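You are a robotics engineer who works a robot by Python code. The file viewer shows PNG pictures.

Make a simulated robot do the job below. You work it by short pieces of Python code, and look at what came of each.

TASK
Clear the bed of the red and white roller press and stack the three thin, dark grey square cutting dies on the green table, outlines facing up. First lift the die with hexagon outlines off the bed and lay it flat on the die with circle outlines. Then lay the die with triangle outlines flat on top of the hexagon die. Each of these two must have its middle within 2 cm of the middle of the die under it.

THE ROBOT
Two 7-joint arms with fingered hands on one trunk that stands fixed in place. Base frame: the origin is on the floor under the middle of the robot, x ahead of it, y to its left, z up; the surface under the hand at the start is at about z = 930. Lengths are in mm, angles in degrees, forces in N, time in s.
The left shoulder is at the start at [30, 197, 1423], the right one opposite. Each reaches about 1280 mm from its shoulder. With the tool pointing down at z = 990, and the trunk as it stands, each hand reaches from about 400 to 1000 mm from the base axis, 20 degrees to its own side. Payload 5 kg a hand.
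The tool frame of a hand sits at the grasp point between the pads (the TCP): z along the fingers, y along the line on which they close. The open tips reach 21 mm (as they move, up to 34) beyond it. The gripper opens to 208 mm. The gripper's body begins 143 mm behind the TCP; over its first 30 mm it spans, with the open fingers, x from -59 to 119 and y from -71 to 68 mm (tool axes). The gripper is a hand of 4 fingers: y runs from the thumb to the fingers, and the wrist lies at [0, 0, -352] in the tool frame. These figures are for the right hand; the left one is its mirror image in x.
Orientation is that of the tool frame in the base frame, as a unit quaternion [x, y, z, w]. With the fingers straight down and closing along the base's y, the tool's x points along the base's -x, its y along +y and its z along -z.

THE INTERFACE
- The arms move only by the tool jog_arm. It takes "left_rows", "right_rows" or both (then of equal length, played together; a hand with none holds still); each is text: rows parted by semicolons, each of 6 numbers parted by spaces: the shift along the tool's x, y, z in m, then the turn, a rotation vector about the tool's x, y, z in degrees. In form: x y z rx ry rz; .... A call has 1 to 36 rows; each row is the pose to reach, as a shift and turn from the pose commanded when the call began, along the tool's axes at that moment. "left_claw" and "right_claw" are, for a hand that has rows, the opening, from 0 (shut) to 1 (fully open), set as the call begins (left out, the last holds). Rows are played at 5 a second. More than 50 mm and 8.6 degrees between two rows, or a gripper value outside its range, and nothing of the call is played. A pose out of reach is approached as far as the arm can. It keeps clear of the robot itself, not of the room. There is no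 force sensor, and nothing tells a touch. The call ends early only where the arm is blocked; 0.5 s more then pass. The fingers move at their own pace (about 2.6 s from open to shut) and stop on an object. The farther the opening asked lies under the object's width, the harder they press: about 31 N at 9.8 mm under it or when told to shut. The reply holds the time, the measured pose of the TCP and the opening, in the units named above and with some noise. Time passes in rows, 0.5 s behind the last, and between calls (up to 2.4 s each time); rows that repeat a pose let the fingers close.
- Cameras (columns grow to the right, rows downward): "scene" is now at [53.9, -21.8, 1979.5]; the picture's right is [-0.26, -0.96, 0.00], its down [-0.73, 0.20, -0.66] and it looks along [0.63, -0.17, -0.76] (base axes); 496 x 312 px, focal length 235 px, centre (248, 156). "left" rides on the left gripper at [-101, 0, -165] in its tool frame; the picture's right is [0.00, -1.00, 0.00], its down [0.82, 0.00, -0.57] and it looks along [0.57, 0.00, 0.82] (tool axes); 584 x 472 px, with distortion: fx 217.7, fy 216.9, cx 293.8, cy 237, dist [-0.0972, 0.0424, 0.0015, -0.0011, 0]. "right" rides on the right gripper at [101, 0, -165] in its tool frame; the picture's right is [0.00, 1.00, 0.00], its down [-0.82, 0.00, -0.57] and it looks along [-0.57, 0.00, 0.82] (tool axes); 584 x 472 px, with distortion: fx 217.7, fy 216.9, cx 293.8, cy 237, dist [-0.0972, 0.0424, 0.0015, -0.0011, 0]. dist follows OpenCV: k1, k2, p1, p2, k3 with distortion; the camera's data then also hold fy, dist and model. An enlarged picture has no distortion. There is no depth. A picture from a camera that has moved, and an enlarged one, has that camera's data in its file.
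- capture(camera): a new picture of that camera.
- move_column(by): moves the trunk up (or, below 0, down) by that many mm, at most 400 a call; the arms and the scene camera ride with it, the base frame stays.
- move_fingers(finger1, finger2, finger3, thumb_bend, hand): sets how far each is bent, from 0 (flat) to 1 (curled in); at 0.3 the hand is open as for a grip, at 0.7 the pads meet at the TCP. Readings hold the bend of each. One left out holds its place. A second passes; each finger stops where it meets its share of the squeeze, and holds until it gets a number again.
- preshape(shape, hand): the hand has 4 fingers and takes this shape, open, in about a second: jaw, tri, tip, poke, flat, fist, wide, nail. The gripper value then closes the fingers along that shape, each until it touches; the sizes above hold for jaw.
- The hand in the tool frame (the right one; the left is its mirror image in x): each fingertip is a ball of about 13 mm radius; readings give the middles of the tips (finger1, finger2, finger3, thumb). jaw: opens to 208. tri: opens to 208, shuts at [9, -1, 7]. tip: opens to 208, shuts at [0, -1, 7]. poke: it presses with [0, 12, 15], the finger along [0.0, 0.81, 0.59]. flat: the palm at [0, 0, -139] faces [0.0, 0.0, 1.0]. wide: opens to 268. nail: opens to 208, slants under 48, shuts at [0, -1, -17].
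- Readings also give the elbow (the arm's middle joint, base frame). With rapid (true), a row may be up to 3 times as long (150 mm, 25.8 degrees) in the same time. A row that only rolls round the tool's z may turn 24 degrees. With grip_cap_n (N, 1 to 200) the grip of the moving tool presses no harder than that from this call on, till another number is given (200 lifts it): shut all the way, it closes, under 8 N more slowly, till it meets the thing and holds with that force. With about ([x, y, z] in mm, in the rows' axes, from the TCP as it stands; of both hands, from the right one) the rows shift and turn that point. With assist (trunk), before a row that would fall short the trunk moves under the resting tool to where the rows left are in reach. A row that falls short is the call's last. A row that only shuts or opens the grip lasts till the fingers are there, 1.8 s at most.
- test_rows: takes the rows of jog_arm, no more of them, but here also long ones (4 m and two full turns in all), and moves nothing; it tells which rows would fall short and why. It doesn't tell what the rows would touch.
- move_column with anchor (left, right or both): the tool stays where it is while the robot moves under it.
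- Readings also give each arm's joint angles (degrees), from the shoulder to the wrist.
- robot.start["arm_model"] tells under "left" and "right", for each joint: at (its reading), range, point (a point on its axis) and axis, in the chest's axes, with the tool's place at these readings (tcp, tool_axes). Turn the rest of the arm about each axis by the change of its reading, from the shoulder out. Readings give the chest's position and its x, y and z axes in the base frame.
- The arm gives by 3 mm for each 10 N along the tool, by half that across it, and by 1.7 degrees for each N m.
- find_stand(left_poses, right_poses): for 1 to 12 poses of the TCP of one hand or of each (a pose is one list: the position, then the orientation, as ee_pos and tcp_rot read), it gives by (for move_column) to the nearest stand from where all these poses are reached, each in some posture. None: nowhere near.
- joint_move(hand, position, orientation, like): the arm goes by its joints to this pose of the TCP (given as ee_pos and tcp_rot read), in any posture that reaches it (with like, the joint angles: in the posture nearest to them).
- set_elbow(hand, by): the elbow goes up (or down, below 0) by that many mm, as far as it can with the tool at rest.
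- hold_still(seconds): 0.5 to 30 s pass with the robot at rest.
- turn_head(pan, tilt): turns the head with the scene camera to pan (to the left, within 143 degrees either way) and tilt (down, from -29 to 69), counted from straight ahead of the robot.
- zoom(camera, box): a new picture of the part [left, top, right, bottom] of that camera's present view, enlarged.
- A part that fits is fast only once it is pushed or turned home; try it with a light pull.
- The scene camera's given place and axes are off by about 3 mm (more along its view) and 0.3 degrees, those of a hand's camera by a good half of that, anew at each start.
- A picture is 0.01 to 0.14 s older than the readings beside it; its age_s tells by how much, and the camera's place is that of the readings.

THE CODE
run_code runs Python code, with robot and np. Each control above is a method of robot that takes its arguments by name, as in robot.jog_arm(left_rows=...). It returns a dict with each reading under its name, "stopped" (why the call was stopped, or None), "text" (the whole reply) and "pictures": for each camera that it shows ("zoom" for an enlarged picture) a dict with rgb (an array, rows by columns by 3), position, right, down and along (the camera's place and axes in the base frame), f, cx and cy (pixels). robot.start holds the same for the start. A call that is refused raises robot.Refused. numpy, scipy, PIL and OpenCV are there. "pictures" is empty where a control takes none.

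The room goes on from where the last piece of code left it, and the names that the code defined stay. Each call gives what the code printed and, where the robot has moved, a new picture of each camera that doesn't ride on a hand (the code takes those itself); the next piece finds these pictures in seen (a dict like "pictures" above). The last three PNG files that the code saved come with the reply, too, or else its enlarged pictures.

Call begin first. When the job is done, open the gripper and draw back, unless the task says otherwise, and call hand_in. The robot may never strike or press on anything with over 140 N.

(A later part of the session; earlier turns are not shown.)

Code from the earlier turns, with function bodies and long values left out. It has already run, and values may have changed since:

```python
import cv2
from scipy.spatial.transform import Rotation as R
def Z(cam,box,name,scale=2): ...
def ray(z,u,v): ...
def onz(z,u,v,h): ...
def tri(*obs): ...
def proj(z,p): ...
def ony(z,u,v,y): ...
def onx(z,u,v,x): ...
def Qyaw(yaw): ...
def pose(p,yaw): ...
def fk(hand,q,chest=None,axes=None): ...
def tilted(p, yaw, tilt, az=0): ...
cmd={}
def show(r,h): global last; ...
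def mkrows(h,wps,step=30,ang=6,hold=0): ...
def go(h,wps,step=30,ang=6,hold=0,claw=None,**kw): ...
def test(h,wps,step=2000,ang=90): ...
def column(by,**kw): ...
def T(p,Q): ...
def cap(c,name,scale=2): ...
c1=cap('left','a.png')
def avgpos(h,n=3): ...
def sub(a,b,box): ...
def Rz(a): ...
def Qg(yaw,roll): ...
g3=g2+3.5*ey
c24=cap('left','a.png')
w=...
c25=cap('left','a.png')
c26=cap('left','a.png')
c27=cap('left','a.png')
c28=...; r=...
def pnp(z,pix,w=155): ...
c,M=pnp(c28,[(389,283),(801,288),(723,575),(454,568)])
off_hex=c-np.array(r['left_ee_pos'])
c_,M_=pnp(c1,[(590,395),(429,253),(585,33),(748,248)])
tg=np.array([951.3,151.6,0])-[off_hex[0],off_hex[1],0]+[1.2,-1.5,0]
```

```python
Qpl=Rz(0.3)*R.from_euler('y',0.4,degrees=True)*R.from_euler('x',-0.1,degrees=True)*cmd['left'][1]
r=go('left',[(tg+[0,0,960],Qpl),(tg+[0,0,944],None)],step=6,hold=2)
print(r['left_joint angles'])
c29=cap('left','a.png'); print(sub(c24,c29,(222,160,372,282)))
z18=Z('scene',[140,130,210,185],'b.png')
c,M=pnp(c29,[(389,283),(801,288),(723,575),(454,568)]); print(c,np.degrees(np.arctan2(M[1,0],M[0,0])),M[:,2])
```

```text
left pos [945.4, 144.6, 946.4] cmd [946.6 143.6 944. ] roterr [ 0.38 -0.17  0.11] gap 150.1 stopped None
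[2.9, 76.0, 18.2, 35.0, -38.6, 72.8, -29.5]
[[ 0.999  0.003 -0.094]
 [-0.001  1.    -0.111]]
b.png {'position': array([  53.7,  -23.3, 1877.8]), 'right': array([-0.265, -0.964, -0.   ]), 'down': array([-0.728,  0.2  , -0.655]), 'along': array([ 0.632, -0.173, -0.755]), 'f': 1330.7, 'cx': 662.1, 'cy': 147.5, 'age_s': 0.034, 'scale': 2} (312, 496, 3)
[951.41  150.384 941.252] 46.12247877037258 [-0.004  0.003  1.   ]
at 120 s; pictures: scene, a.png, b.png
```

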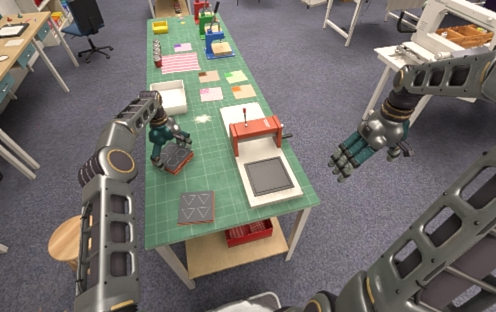

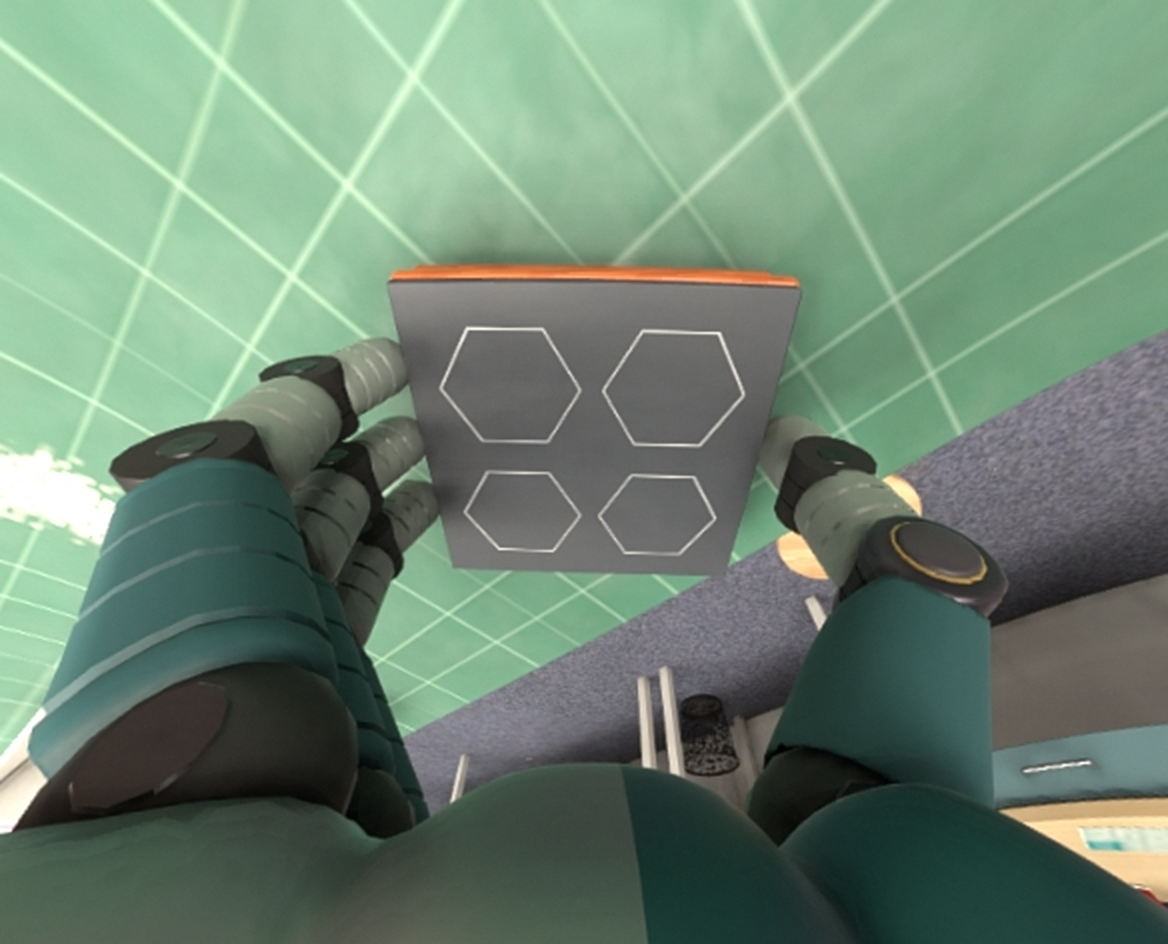

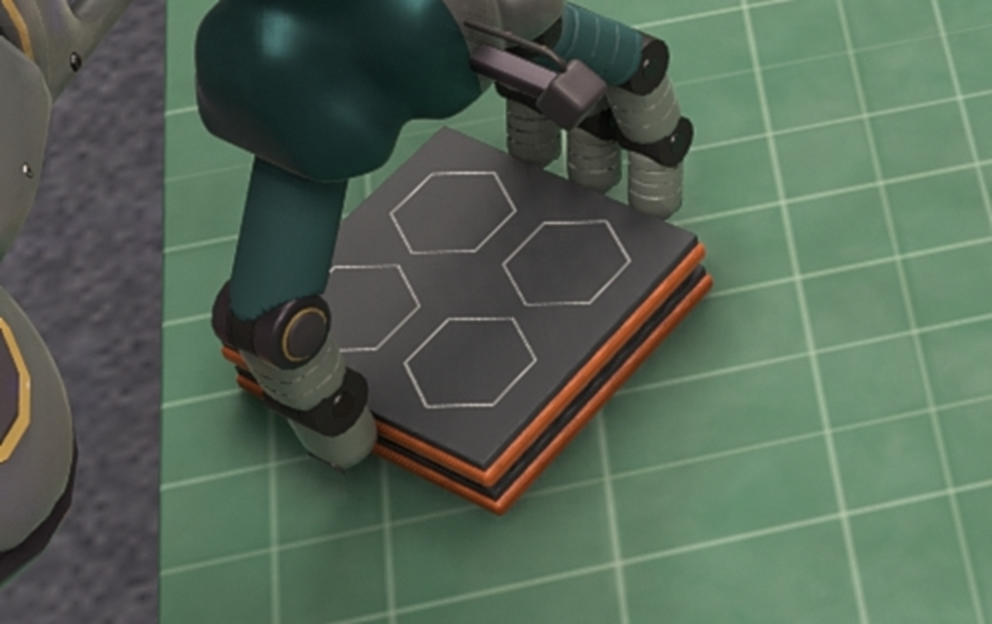

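```python
tg2=tg+[0,0.5,0]
for zz in [938,935,933,931,929,927]:
    r=go('left',[(tg2+[0,0,zz],None)],step=2,hold=1)
    if r['left_ee_pos'][2]-zz>3.0: break
c30=cap('left','a.png'); print(sub(c24,c30,(222,160,372,282)))
z18=Z('scene',[140,130,210,185],'b.png')
```

```text
left pos [944.9, 144.4, 938.6] cmd [946.6 144.1 938. ] roterr [-0.02 -0.09  0.11] gap 150.1 stopped None
left pos [945.5, 144.4, 938.2] cmd [946.6 144.1 935. ] roterr [ 0.08 -0.05  0.26] gap 150.0 stopped None
[[ 0.997  0.003  0.06 ]
 [-0.001  1.006 -0.533]]
b.png {'position': array([  53.5,  -23.4, 1877.9]), 'right': array([-0.265, -0.964, -0.   ]), 'down': array([-0.728,  0.2  , -0.655]), 'along': array([ 0.632, -0.173, -0.755]), 'f': 1330.7, 'cx': 662.1, 'cy': 147.5, 'age_s': 0.018, 'scale': 2} (312, 496, 3)
at 122 s; pictures: scene, a.png, b.png
```

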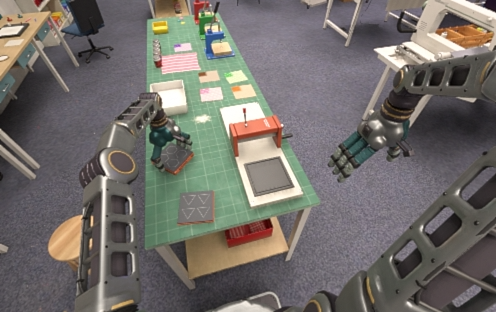

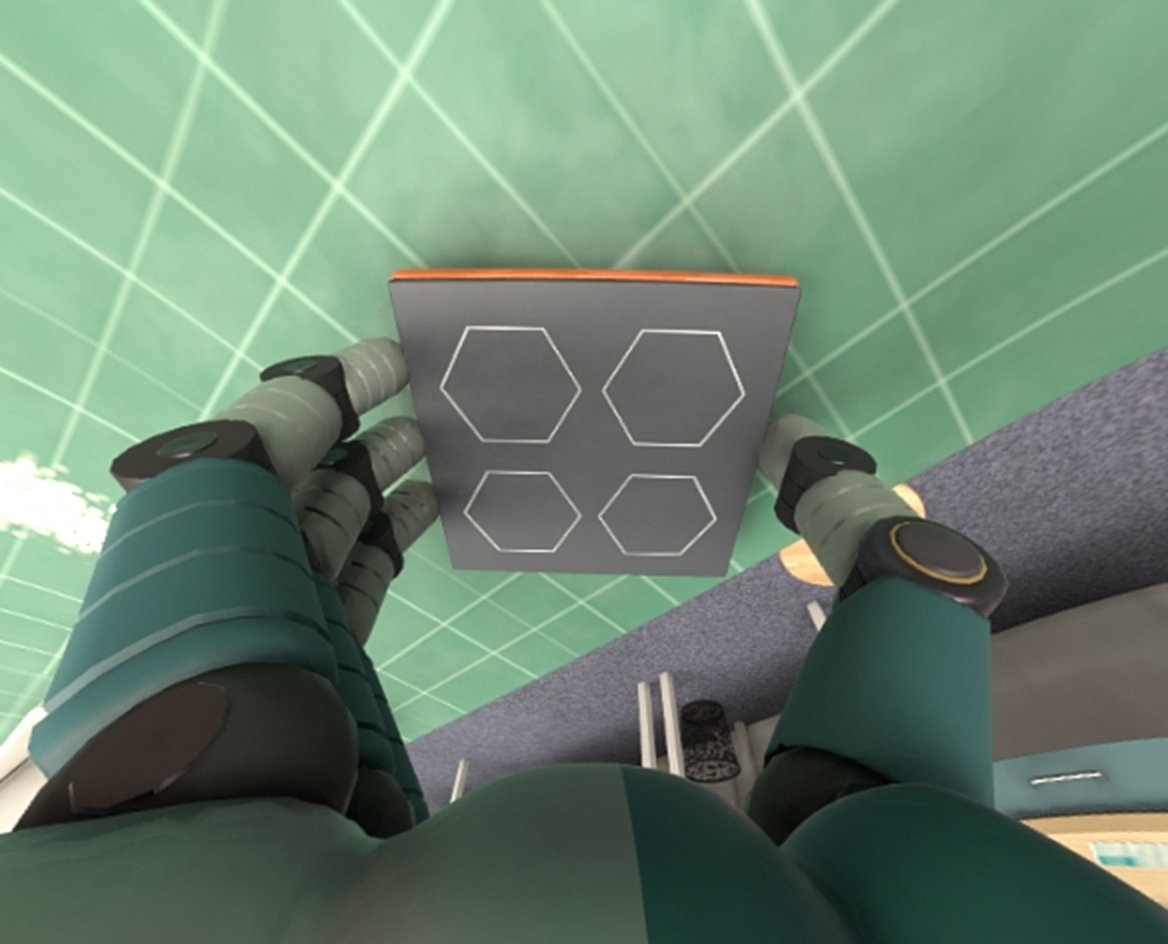

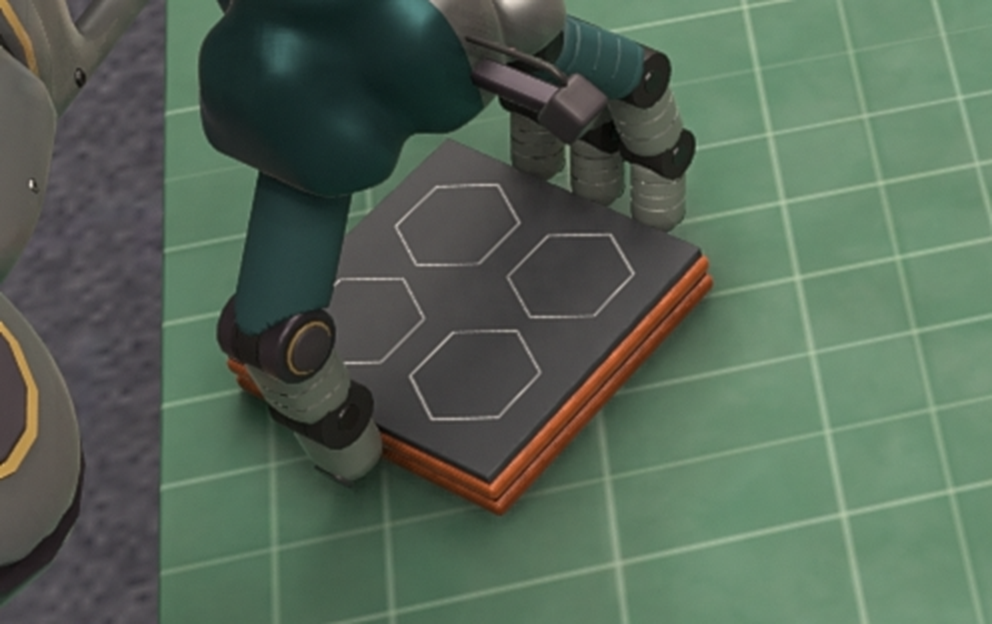

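```python
r=go('left',[(tg2+[0,0,937],None)],step=2,hold=0)
r=go('left',[(tg2+[0,0,937],None)],hold=5,claw=0.88)
r=go('left',[(tg2+[0,0,975],None),([925,135,1010],None),([880,110,1030],None)],step=12,hold=1)
c31=cap('left','a.png')
z19=Z('scene',[140,130,210,185],'b.png')
```

```text
left pos [946.0, 145.0, 939.9] cmd [946.6 144.1 937. ] roterr [0.04 0.06 0.11] gap 149.9 stopped None
left pos [946.1, 144.5, 940.1] cmd [946.6 144.1 937. ] roterr [ 0.08 -0.05  0.11] gap 182.4 stopped None
left pos [878.3, 111.1, 1031.1] cmd [ 880.  110. 1030.] roterr [ 0.02 -0.2   0.21] gap 182.4 stopped None
b.png {'position': array([  53. ,  -23.4, 1879.2]), 'right': array([-0.265, -0.964, -0.   ]), 'down': array([-0.728,  0.2  , -0.655]), 'along': array([ 0.632, -0.173, -0.755]), 'f': 1330.7, 'cx': 662.1, 'cy': 147.5, 'age_s': 0.037, 'scale': 2} (312, 496, 3)
at 128 s; pictures: scene, a.png, b.png
```

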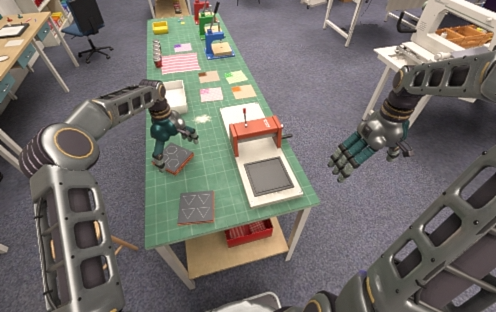

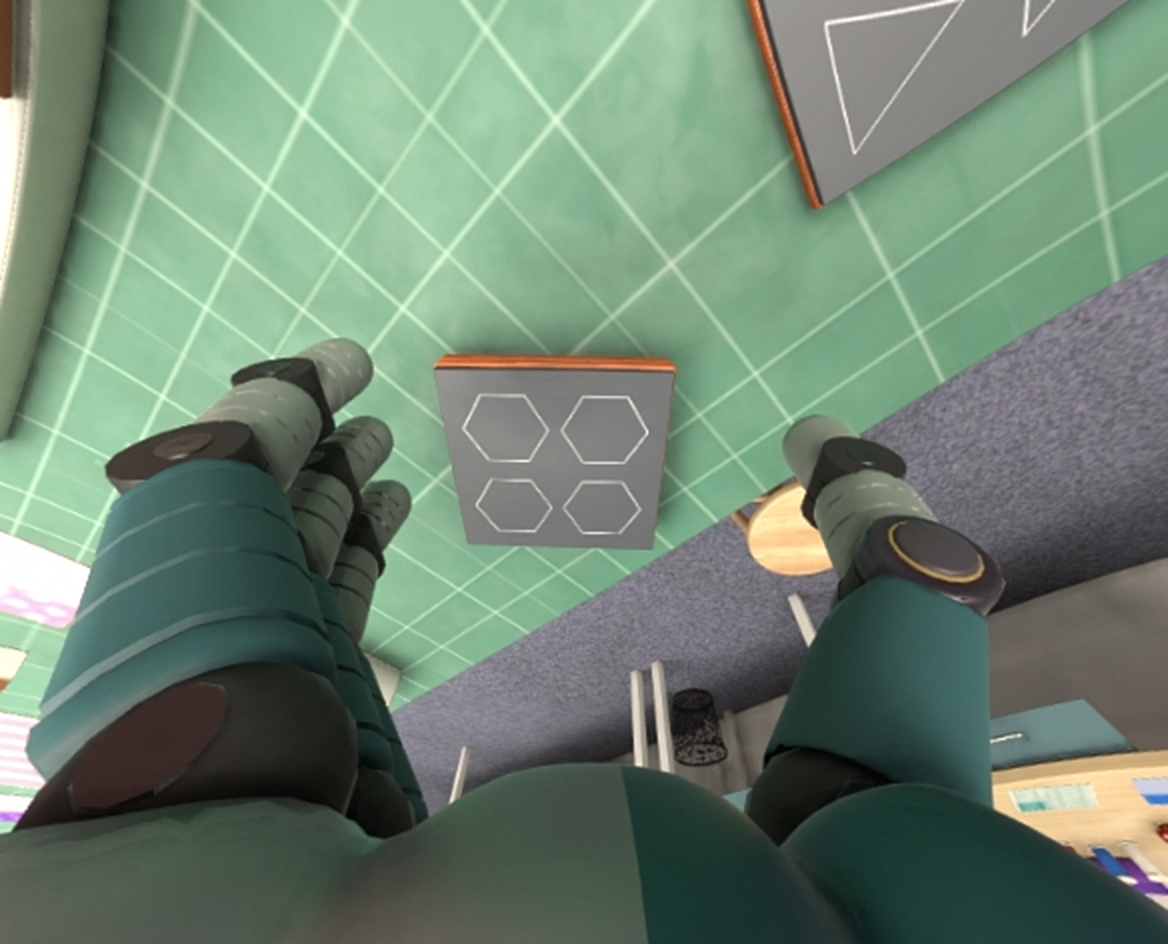

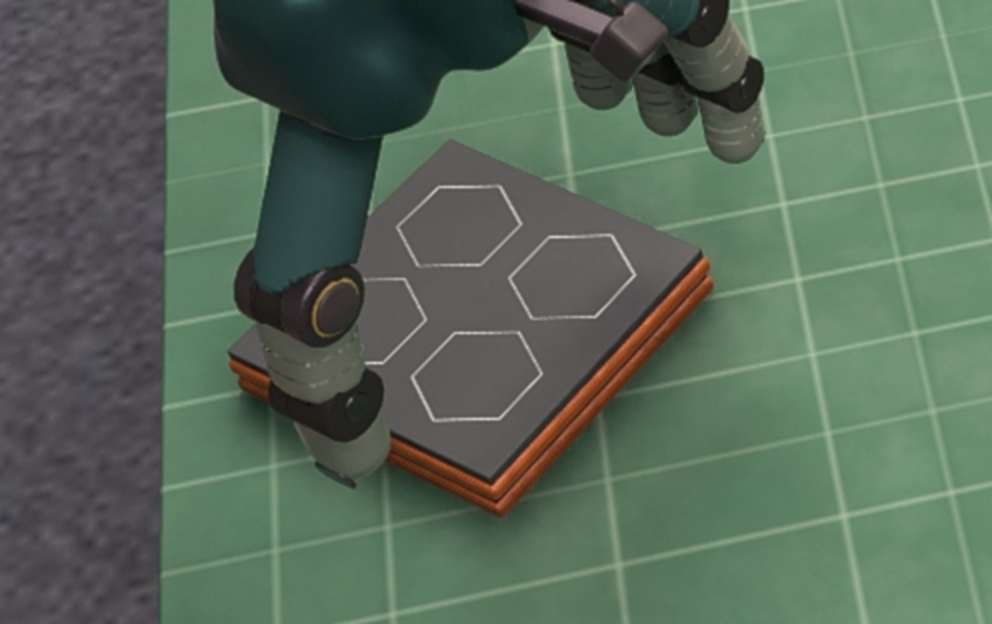

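```python
c,M=pnp(c31,[(435,369),(676,374),(652,549),(468,544)]); print('hex on stack',c,np.degrees(np.arctan2(M[1,0],M[0,0])),M[:,2])
r=go('left',[([622,68,1030],Qg(-9.7,-0.5)),([622,68,985],None)],step=20,ang=5,hold=2,claw=0.9)
print(r['left_joint angles'])
c32=cap('left','a.png')
```

```text
hex on stack [949.999 152.227 933.196] 45.841464430616305 [-0.008  0.011  1.   ]
left pos [621.5, 69.4, 984.9] cmd [622.  68. 985.] roterr [ 0.25 -0.18 -0.06] gap 187.2 stopped None
[8.5, 43.6, 26.1, 109.8, -53.4, 48.7, -44.9]
at 133 s; pictures: scene, a.png
```

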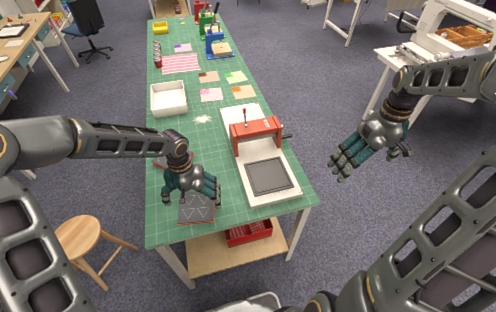

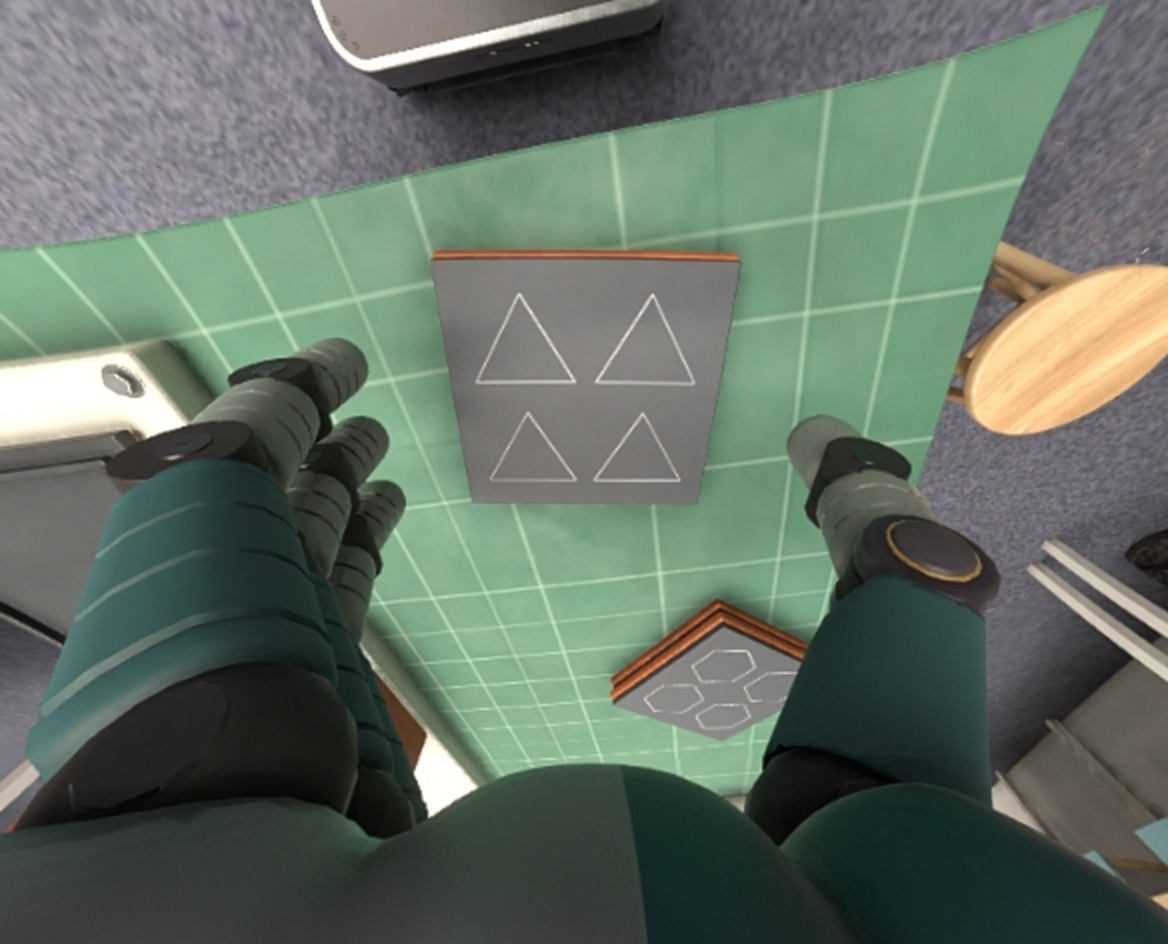

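```python
c,M=pnp(c32,[(433,260),(740,262),(697,504),(472,502)]); yw=np.degrees(np.arctan2(M[1,0],M[0,0])); print('tri',c,yw,M[:,2])
ex2=np.array([np.cos(np.radians(yw)),np.sin(np.radians(yw)),0]); ey2=np.array([-ex2[1],ex2[0],0])
t=np.array([c[0],c[1],0])-8*ex2+[0.8,-1.3,0]
print(t)
r=go('left',[(t+[0,0,945],Qg(yw,-0.6))],step=10,hold=3,claw=0.84)
for zz in [932,927,924,922,920,918,916]:
    r=go('left',[(t+[0,0,zz],None)],step=3,hold=1); print('   ',r['left_fingertips'])
    if r['left_ee_pos'][2]-zz>1.6: break
c33=cap('left','a.png')
z19=Z('scene',[160,175,235,235],'b.png')
```

```text
tri [630.039  65.519 916.307] -9.87090799467661 [-0.012  0.004  1.   ]
[622.958  65.59    0.   ]
left pos [622.4, 66.6, 943.9] cmd [623.   65.6 945. ] roterr [ 0.35 -0.2   0.12] gap 174.0 stopped None
left pos [622.3, 66.7, 932.9] cmd [623.   65.6 932. ] roterr [ 0.35 -0.2   0.23] gap 174.4 stopped None
    [[-37.4, 99.2, 8.1], [-0.4, 100.6, 7.9], [37.6, 100.0, 8.4], [-0.4, -102.7, 6.0]]
left pos [622.2, 65.8, 927.0] cmd [623.   65.6 927. ] roterr [ 0.35 -0.2   0.12] gap 174.5 stopped None
    [[-37.4, 99.2, 8.1], [-0.4, 100.6, 7.9], [37.6, 100.0, 8.4], [-0.4, -102.7, 6.0]]
left pos [622.8, 65.6, 923.0] cmd [623.   65.6 924. ] roterr [ 0.35 -0.2   0.12] gap 174.5 stopped None
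    [[-37.4, 99.2, 8.1], [-0.4, 100.6, 7.9], [37.6, 100.0, 8.4], [-0.4, -102.7, 6.0]]
left pos [622.6, 67.2, 921.3] cmd [623.   65.6 922. ] roterr [ 0.35 -0.2   0.12] gap 174.5 stopped None
    [[-37.4, 99.2, 8.1], [-0.4, 100.6, 7.9], [37.6, 100.0, 8.4], [-0.4, -102.7, 6.0]]
left pos [622.2, 65.7, 921.6] cmd [623.   65.6 920. ] roterr [ 0.24 -0.19  0.12] gap 174.4 stopped None
    [[-36.9, 101.1, 8.0], [-0.4, 100.6, 7.9], [37.6, 100.0, 8.4], [-0.4, -102.7, 6.0]]
b.png {'position': array([  51.6,  -23.4, 1879. ]), 'right': array([-0.265, -0.964, -0.001]), 'down': array([-0.728,  0.2  , -0.656]), 'along': array([ 0.633, -0.173, -0.755]), 'f': 1219.8, 'cx': 510.6, 'cy': -98.8, 'age_s': 0.024, 'scale': 2} (312, 496, 3)
at 139 s; pictures: scene, a.png, b.png
```

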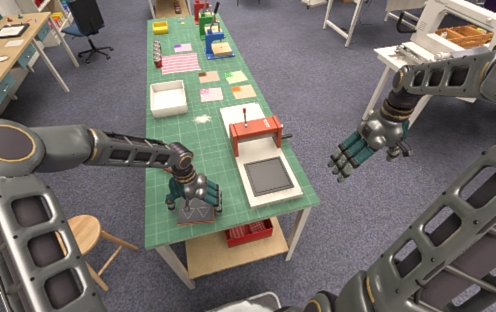

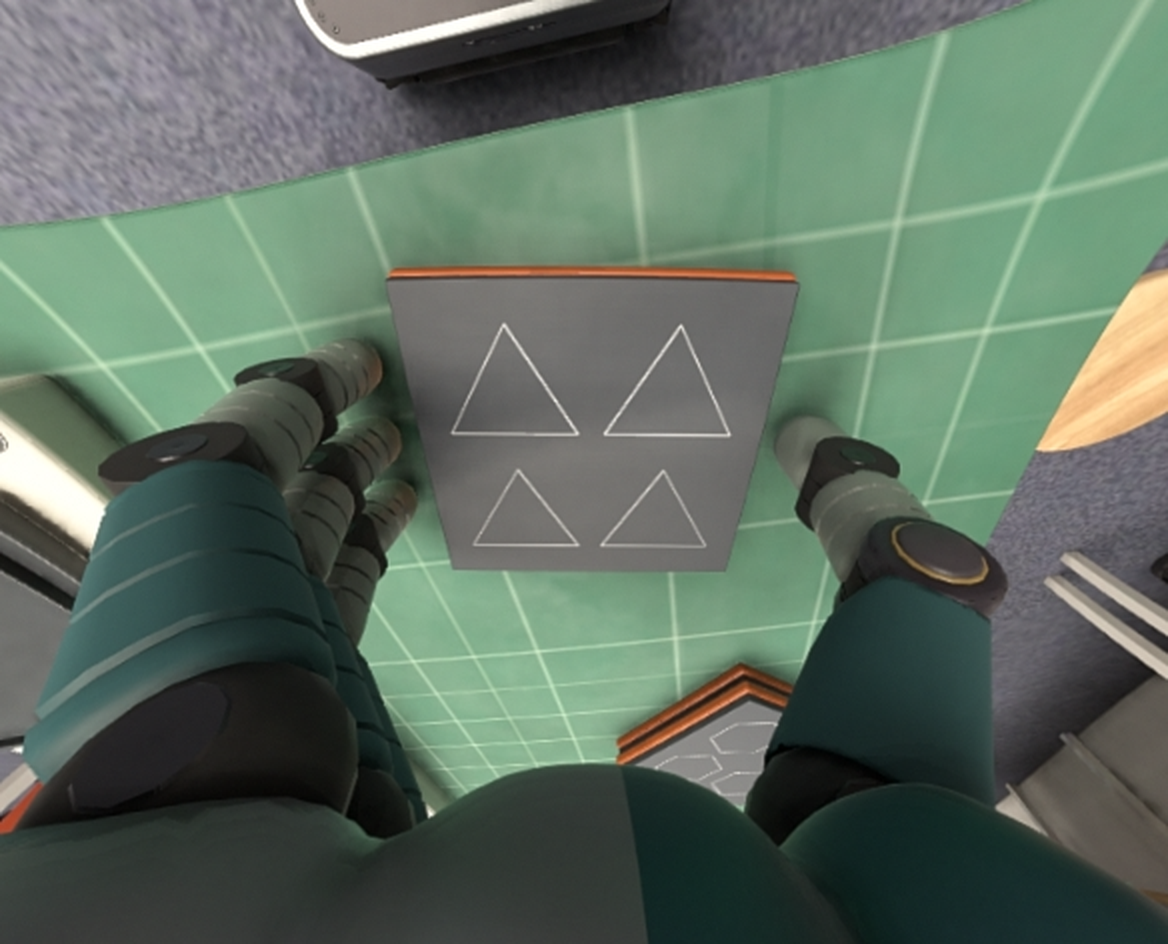

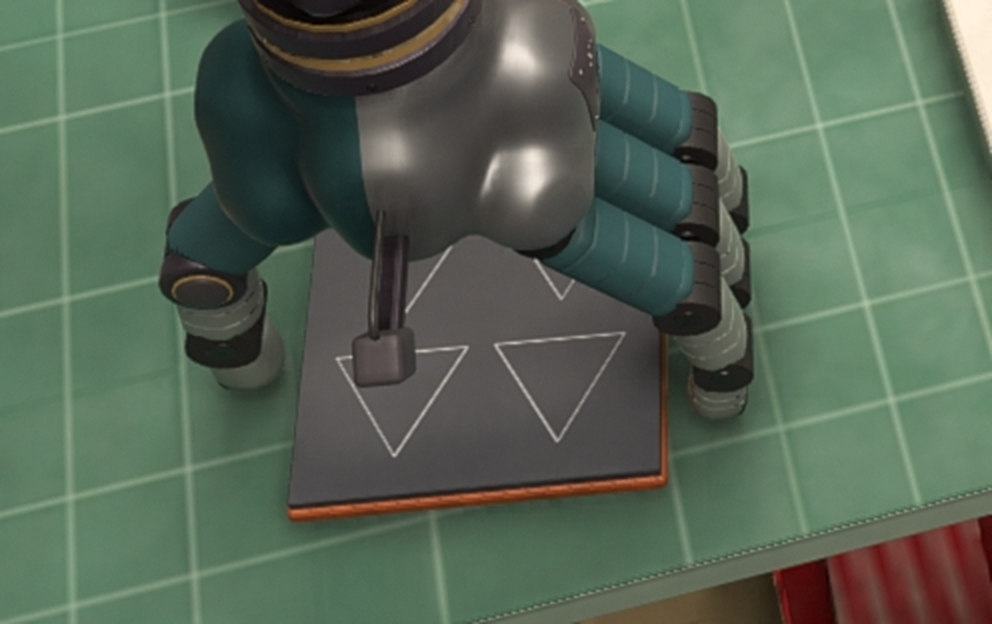

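```python
r=go('left',[(t+[0,0.5,920.7],Qg(yw,-0.9))],step=3,hold=0)
r=go('left',[(t+[0,0.5,920.7],None)],hold=9,claw=0.6,grip_cap_n=20)
print(r['left_bend'],r['left_fingertips'])
c34=cap('left','a.png')
r=go('left',[(t+[0,0.5,929],None)],step=1.5,hold=2)
c35=cap('left','a.png'); print(sub(c34,c35,(222,155,372,280)))
w=[(t+[0,0,935],None),(t+[0,0,927],None),(t+[0,0,935],None),(t+[0,0,927],None),(t+[0,12,928],None),(t+[0,-6,928],None),(t+[12,6,928],None),(t+[0,0,928],None)]
if r['left_finger_gap']>147:
    r=go('left',w,step=12,hold=2)
    c36=cap('left','a.png'); print(sub(c35,c36,(222,155,372,280)))
za=Z('left',[170,150,260,270],'b.png')
zb=Z('left',[350,180,440,270],'c.png')
```

```text
left pos [621.9, 66.0, 922.0] cmd [623.   66.1 920.7] roterr [ 0.44 -0.    0.  ] gap 174.4 stopped None
left pos [621.0, 67.4, 922.4] cmd [623.   66.1 920.7] roterr [0.44 0.   0.11] gap 145.6 stopped None
[0.42, 0.42, 0.42, 0.41] [[-36.4, 85.0, 7.8], [-0.4, 85.1, 8.4], [37.4, 85.0, 8.6], [-0.6, -95.2, 6.5]]
left pos [622.6, 66.3, 929.6] cmd [623.   66.1 929. ] roterr [0.11 0.14 0.23] gap 145.1 stopped None
[[ 0.998  0.001  0.049]
 [ 0.001  0.996 -0.021]]
b.png {'position': array([ 523.2,   83.9, 1096.2]), 'right': array([ 0.164,  0.986, -0.013]), 'down': array([ 0.812, -0.128,  0.57 ]), 'along': array([ 0.56 , -0.104, -0.822]), 'f': 826.8, 'cx': 600.8, 'cy': 345.7, 'age_s': 0.031, 'scale': 2} (475, 584, 3)
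c.png {'position': array([ 523.2,   83.9, 1096.2]), 'right': array([ 0.164,  0.986, -0.013]), 'down': array([ 0.812, -0.128,  0.57 ]), 'along': array([ 0.56 , -0.104, -0.822]), 'f': 1094.9, 'cx': -235.5, 'cy': 302.1, 'age_s': 0.031, 'scale': 2} (475, 584, 3)
at 143 s; pictures: scene, a.png, b.png, c.png
```

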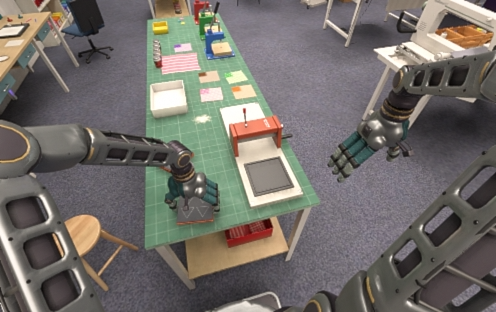

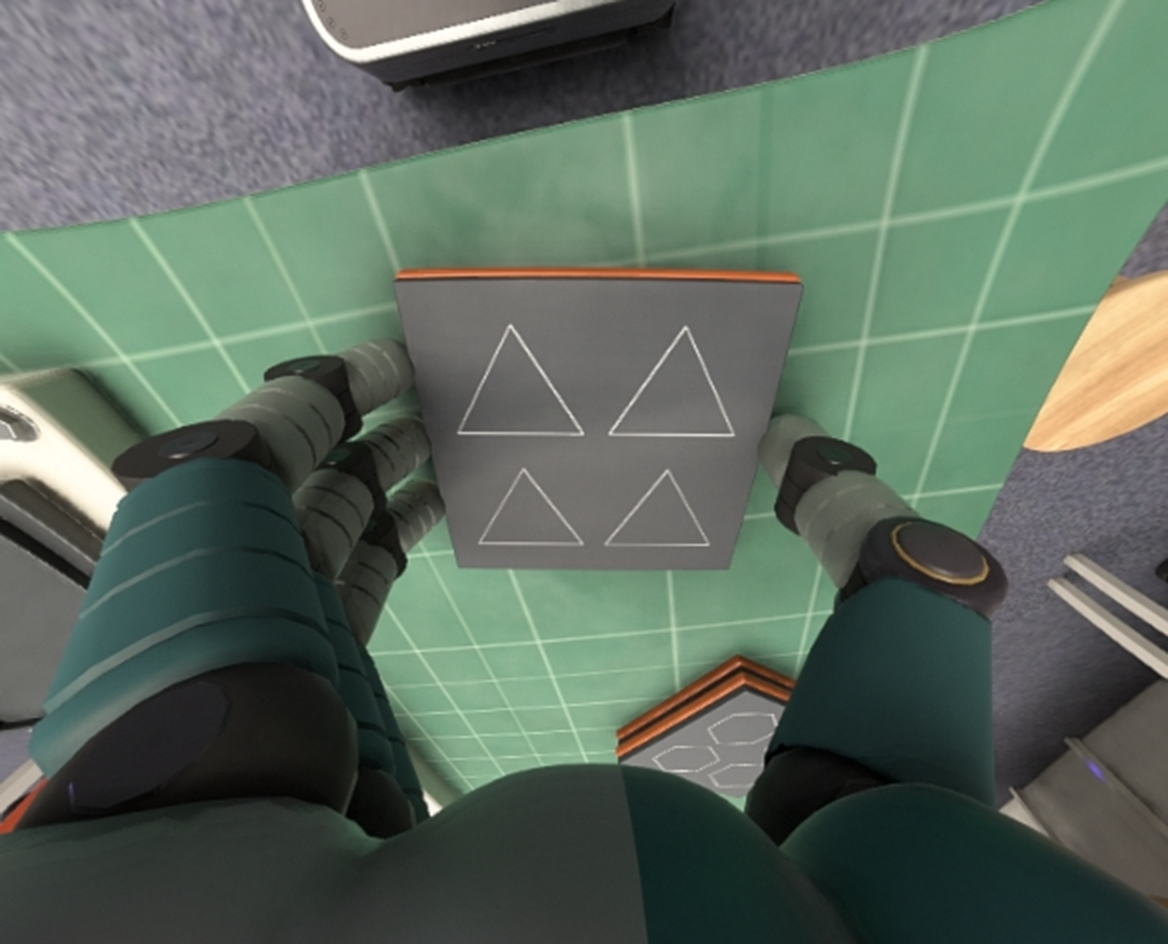

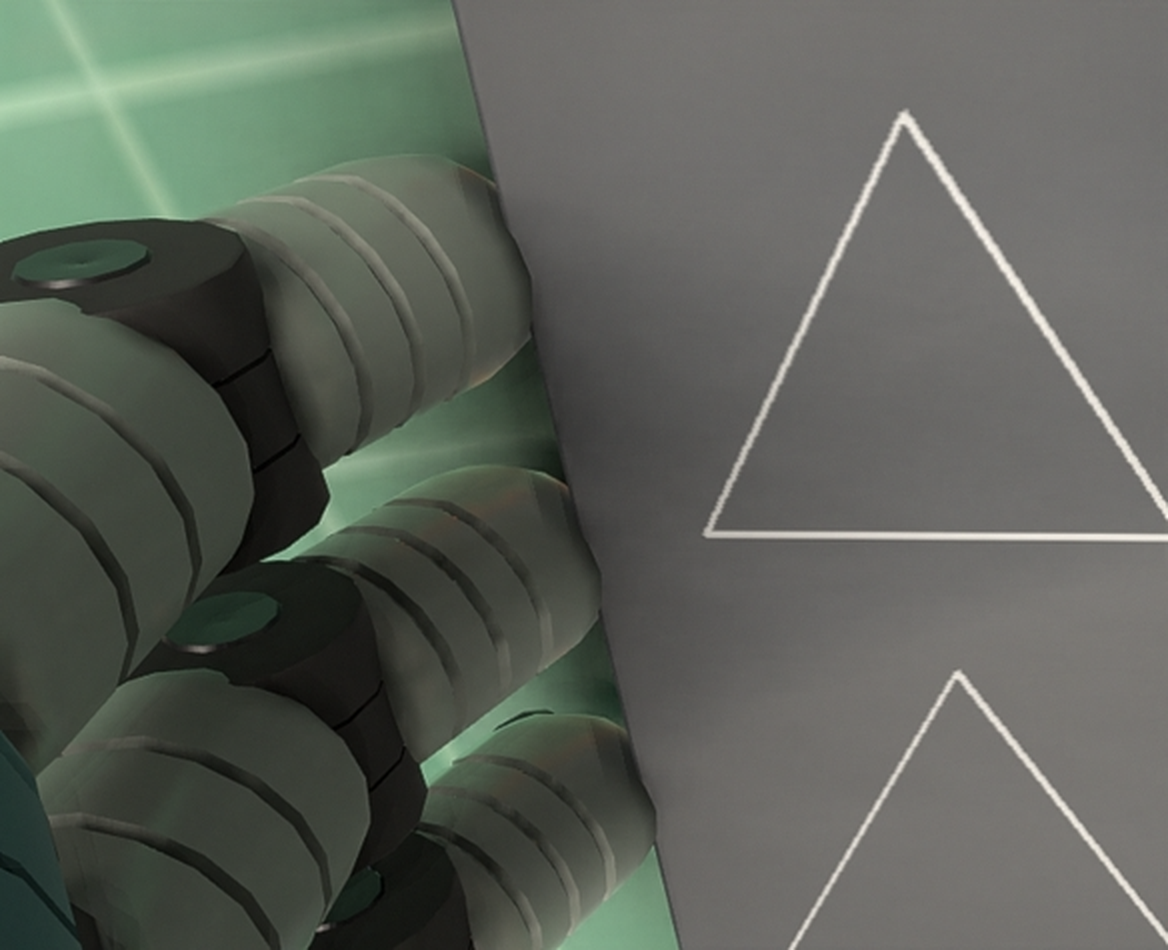

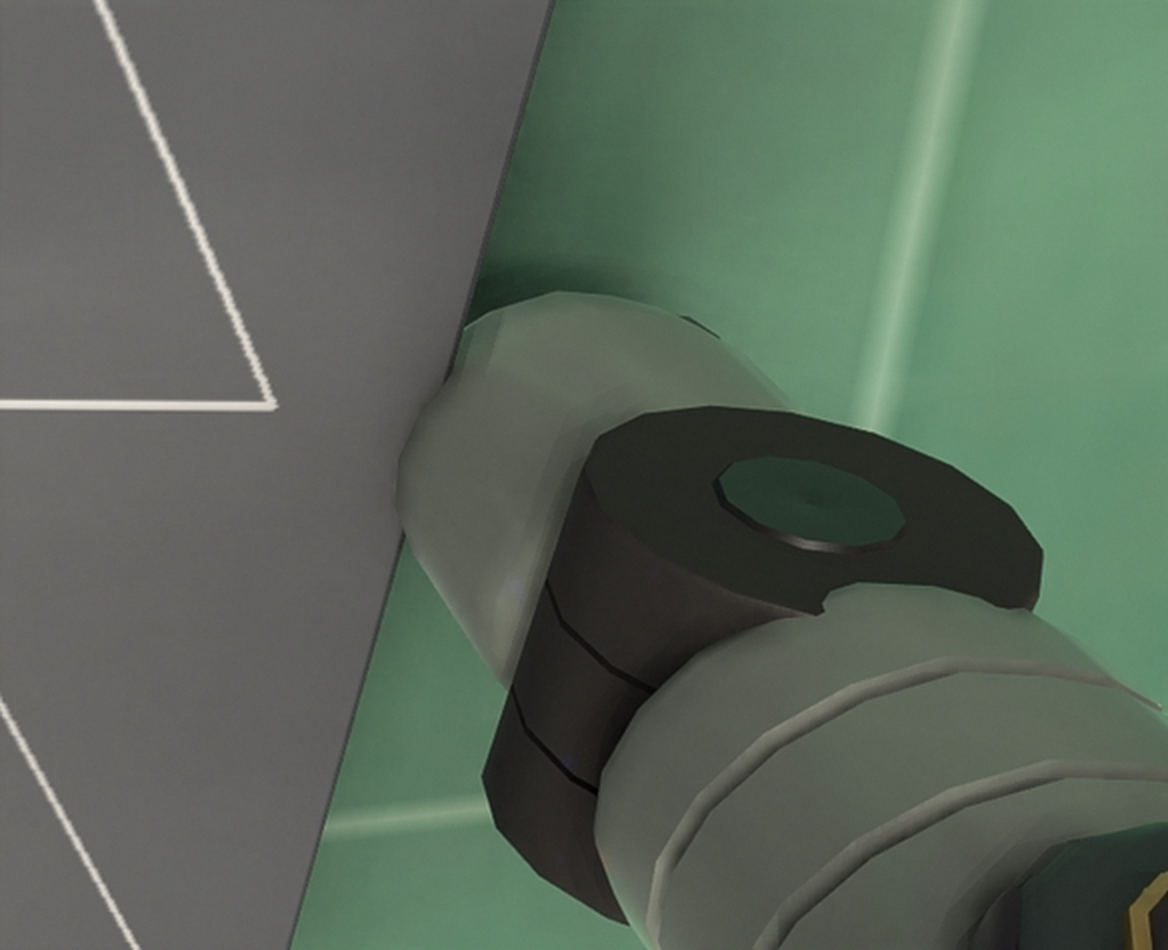

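```python
r=go('left',w,step=12,hold=2)
c36=cap('left','a.png'); print(sub(c35,c36,(222,155,372,280)))
r=go('left',w,step=12,hold=2)
c37=cap('left','a.png'); print(sub(c35,c37,(222,155,372,280)))
print(r['left_bend'],r['left_fingertips'])
```

```text
left pos [622.0, 66.3, 928.4] cmd [623.   65.6 928. ] roterr [ 0.31 -0.22  0.12] gap 145.0 stopped None
[[ 1.     0.    -0.035]
 [ 0.     1.    -0.047]]
left pos [622.4, 66.2, 928.5] cmd [623.   65.6 928. ] roterr [ 0.31 -0.22  0.12] gap 145.0 stopped None
[[ 1.     0.    -0.006]
 [ 0.     1.    -0.04 ]]
[0.42, 0.42, 0.42, 0.41] [[-36.4, 85.0, 7.8], [-0.4, 85.1, 8.4], [37.4, 85.0, 8.6], [0.3, -93.9, 5.9]]
at 149 s; pictures: scene, a.png
```

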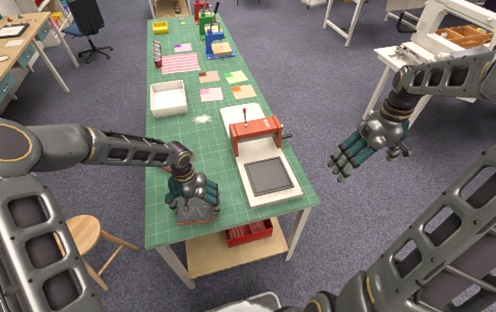

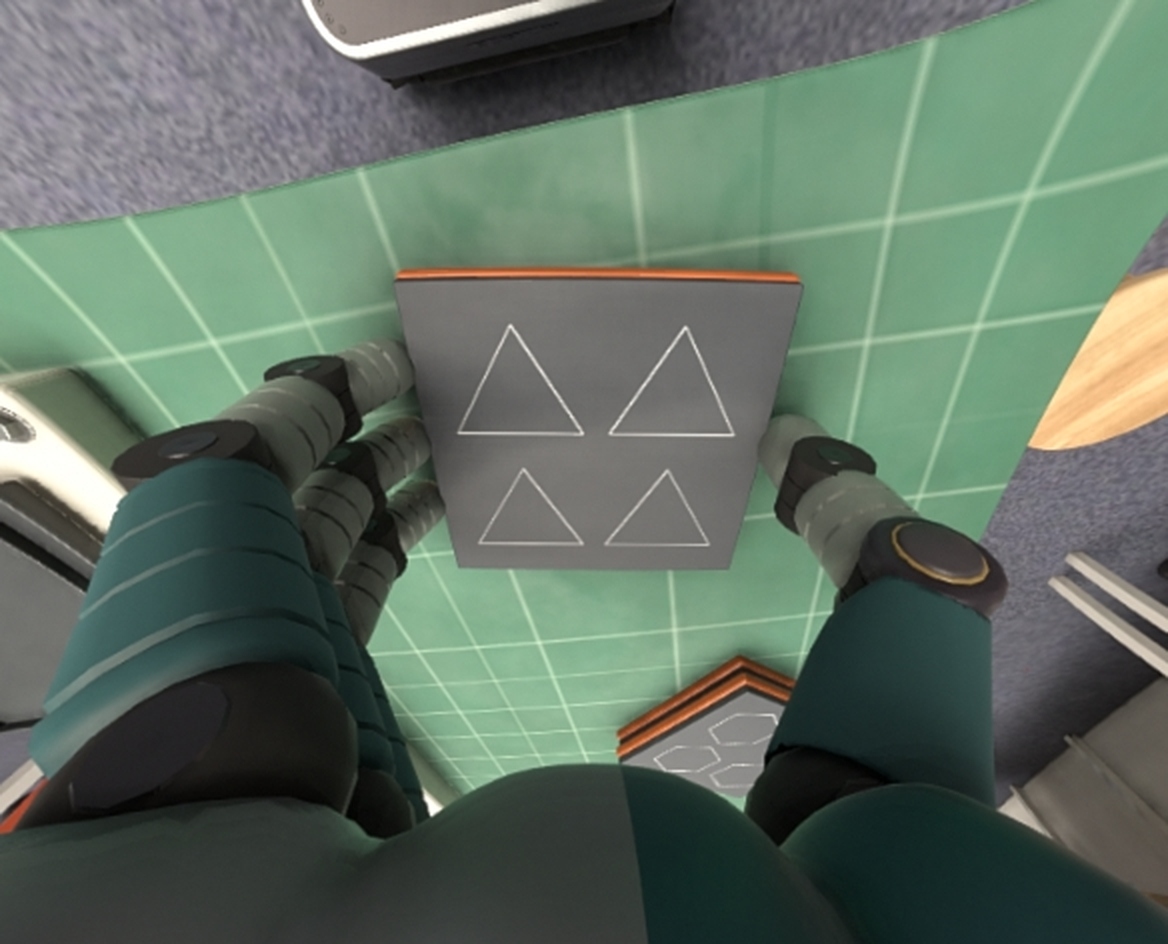

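```python
Qt=Rz(45.9-yw)*cmd['left'][1]
r=go('left',[(t+[0,0,935],None),([680,80,938],Qt)],step=5,ang=3,hold=0)
c38=cap('left','a.png'); print(sub(c35,c38,(222,155,372,280)))
if r['left_finger_gap']>143:
    r=go('left',[([680,80,976],None)],step=4,hold=0)
    r=go('left',[([780,105,976],None)],step=10,hold=1)
    c39=cap('left','b.png'); print(sub(c35,c39,(222,155,372,280)))
```

```text
left pos [678.3, 81.1, 937.4] cmd [680.  80. 938.] roterr [ 0.38  0.04 -0.1 ] gap 145.0 stopped None
[[ 0.999 -0.001  0.   ]
 [-0.001  1.002  0.026]]
left pos [677.9, 80.3, 976.5] cmd [680.  80. 976.] roterr [ 0.17 -0.05 -0.25] gap 145.0 stopped None
left pos [777.7, 106.9, 976.2] cmd [780. 105. 976.] roterr [0.08 0.17 0.15] gap 145.0 stopped None
[[ 0.998 -0.002  0.104]
 [-0.001  1.001  0.011]]
at 159 s; pictures: scene, a.png, b.png
```

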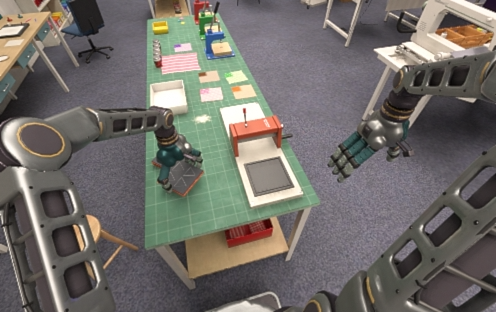

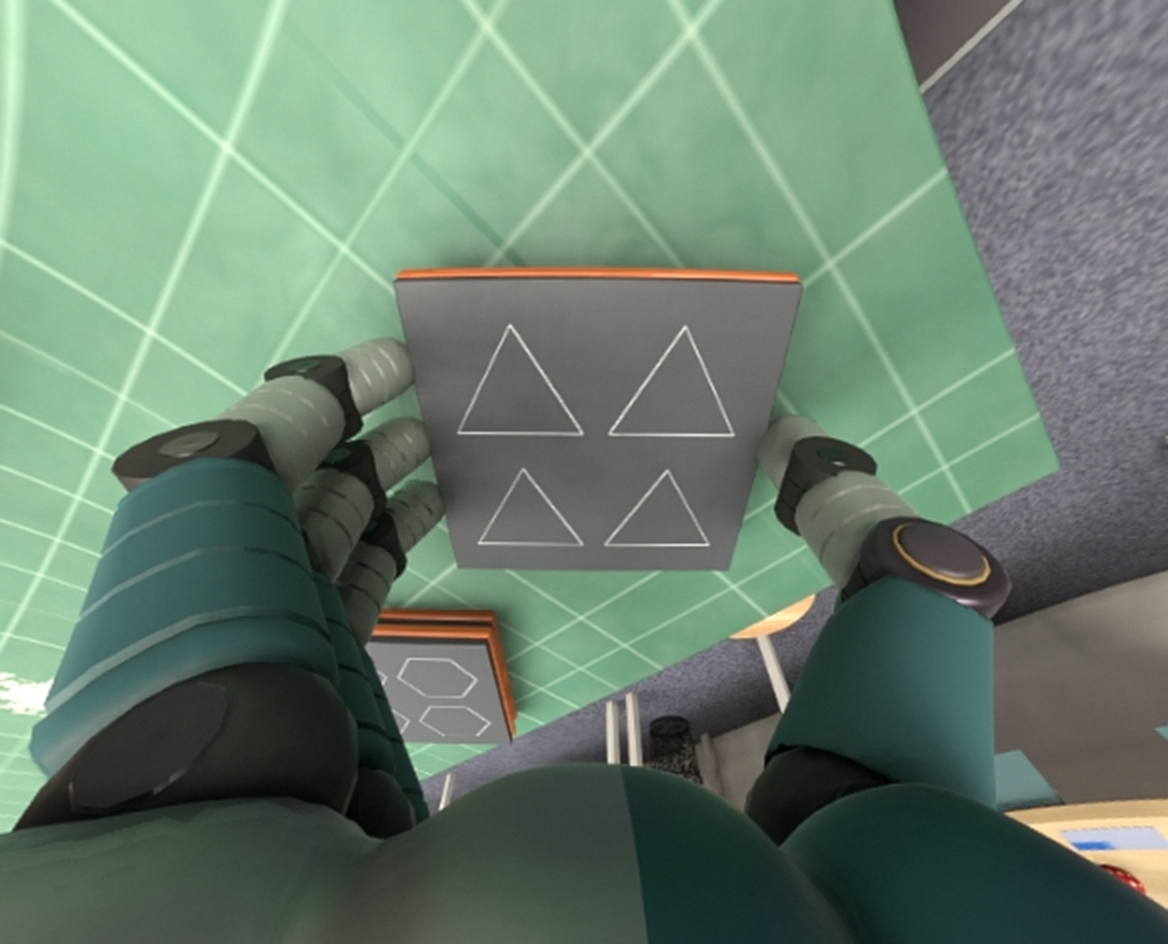

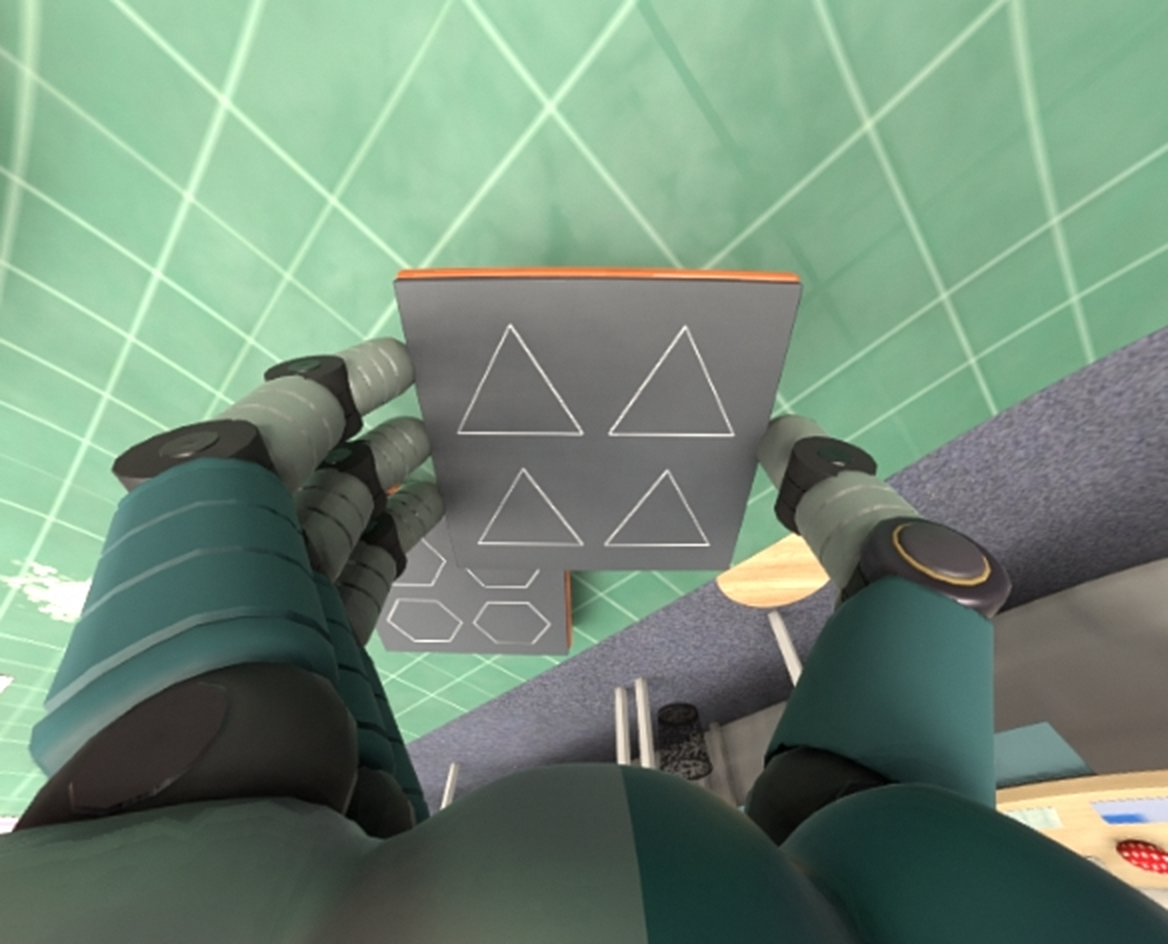

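```python
pix=[(396,280),(802,285),(728,570),(458,567)]
c,M=pnp(c39,pix); off=c-np.array(r['left_ee_pos']); print(c,np.degrees(np.arctan2(M[1,0],M[0,0])),M[:,2],off)
tt=np.array([951.2,151.2,0])-[off[0],off[1],0]+[1.2,-0.6,0]; print(tt)
Qt2=R.from_euler('y',0.3,degrees=True)*Qt
test('left',[(tt+[0,0,976],Qt2),(tt+[0,0,950],None)])
r=go('left',[(tt+[0,0,975],Qt2),(tt+[0,0,964],None)],step=8,hold=2)
c40=cap('left','a.png'); print(sub(c35,c40,(222,155,372,280)))
c,M=pnp(c40,pix); print(c,np.degrees(np.arctan2(M[1,0],M[0,0])),M[:,2])
z20=Z('scene',[140,130,210,185],'b.png')
```

```text
[782.292 113.58  969.689] 45.8028932041996 [-0.01  -0.003  1.   ] [ 4.592  6.68  -6.511]
[947.808 143.92    0.   ]
every row is in reach
left fingertips at the last pose, as now bent (base frame): [[982.0, 59.0, 944.0], [1008.0, 85.0, 944.0], [1033.0, 112.0, 944.0], [879.0, 210.0, 944.0]]
left pos [945.6, 145.0, 964.2] cmd [947.8 143.9 964. ] roterr [ 0.17 -0.34  0.26] gap 144.9 stopped None
[[ 0.997  0.002 -0.152]
 [ 0.     1.001 -0.077]]
[949.976 152.825 957.313] 45.89169433868873 [-0.015 -0.006  1.   ]
b.png {'position': array([  53.5,  -23.3, 1878.8]), 'right': array([-0.265, -0.964, -0.   ]), 'down': array([-0.728,  0.2  , -0.655]), 'along': array([ 0.632, -0.173, -0.755]), 'f': 1330.7, 'cx': 662.1, 'cy': 147.5, 'age_s': 0.017, 'scale': 2} (312, 496, 3)
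at 165 s; pictures: scene, a.png, b.png
```

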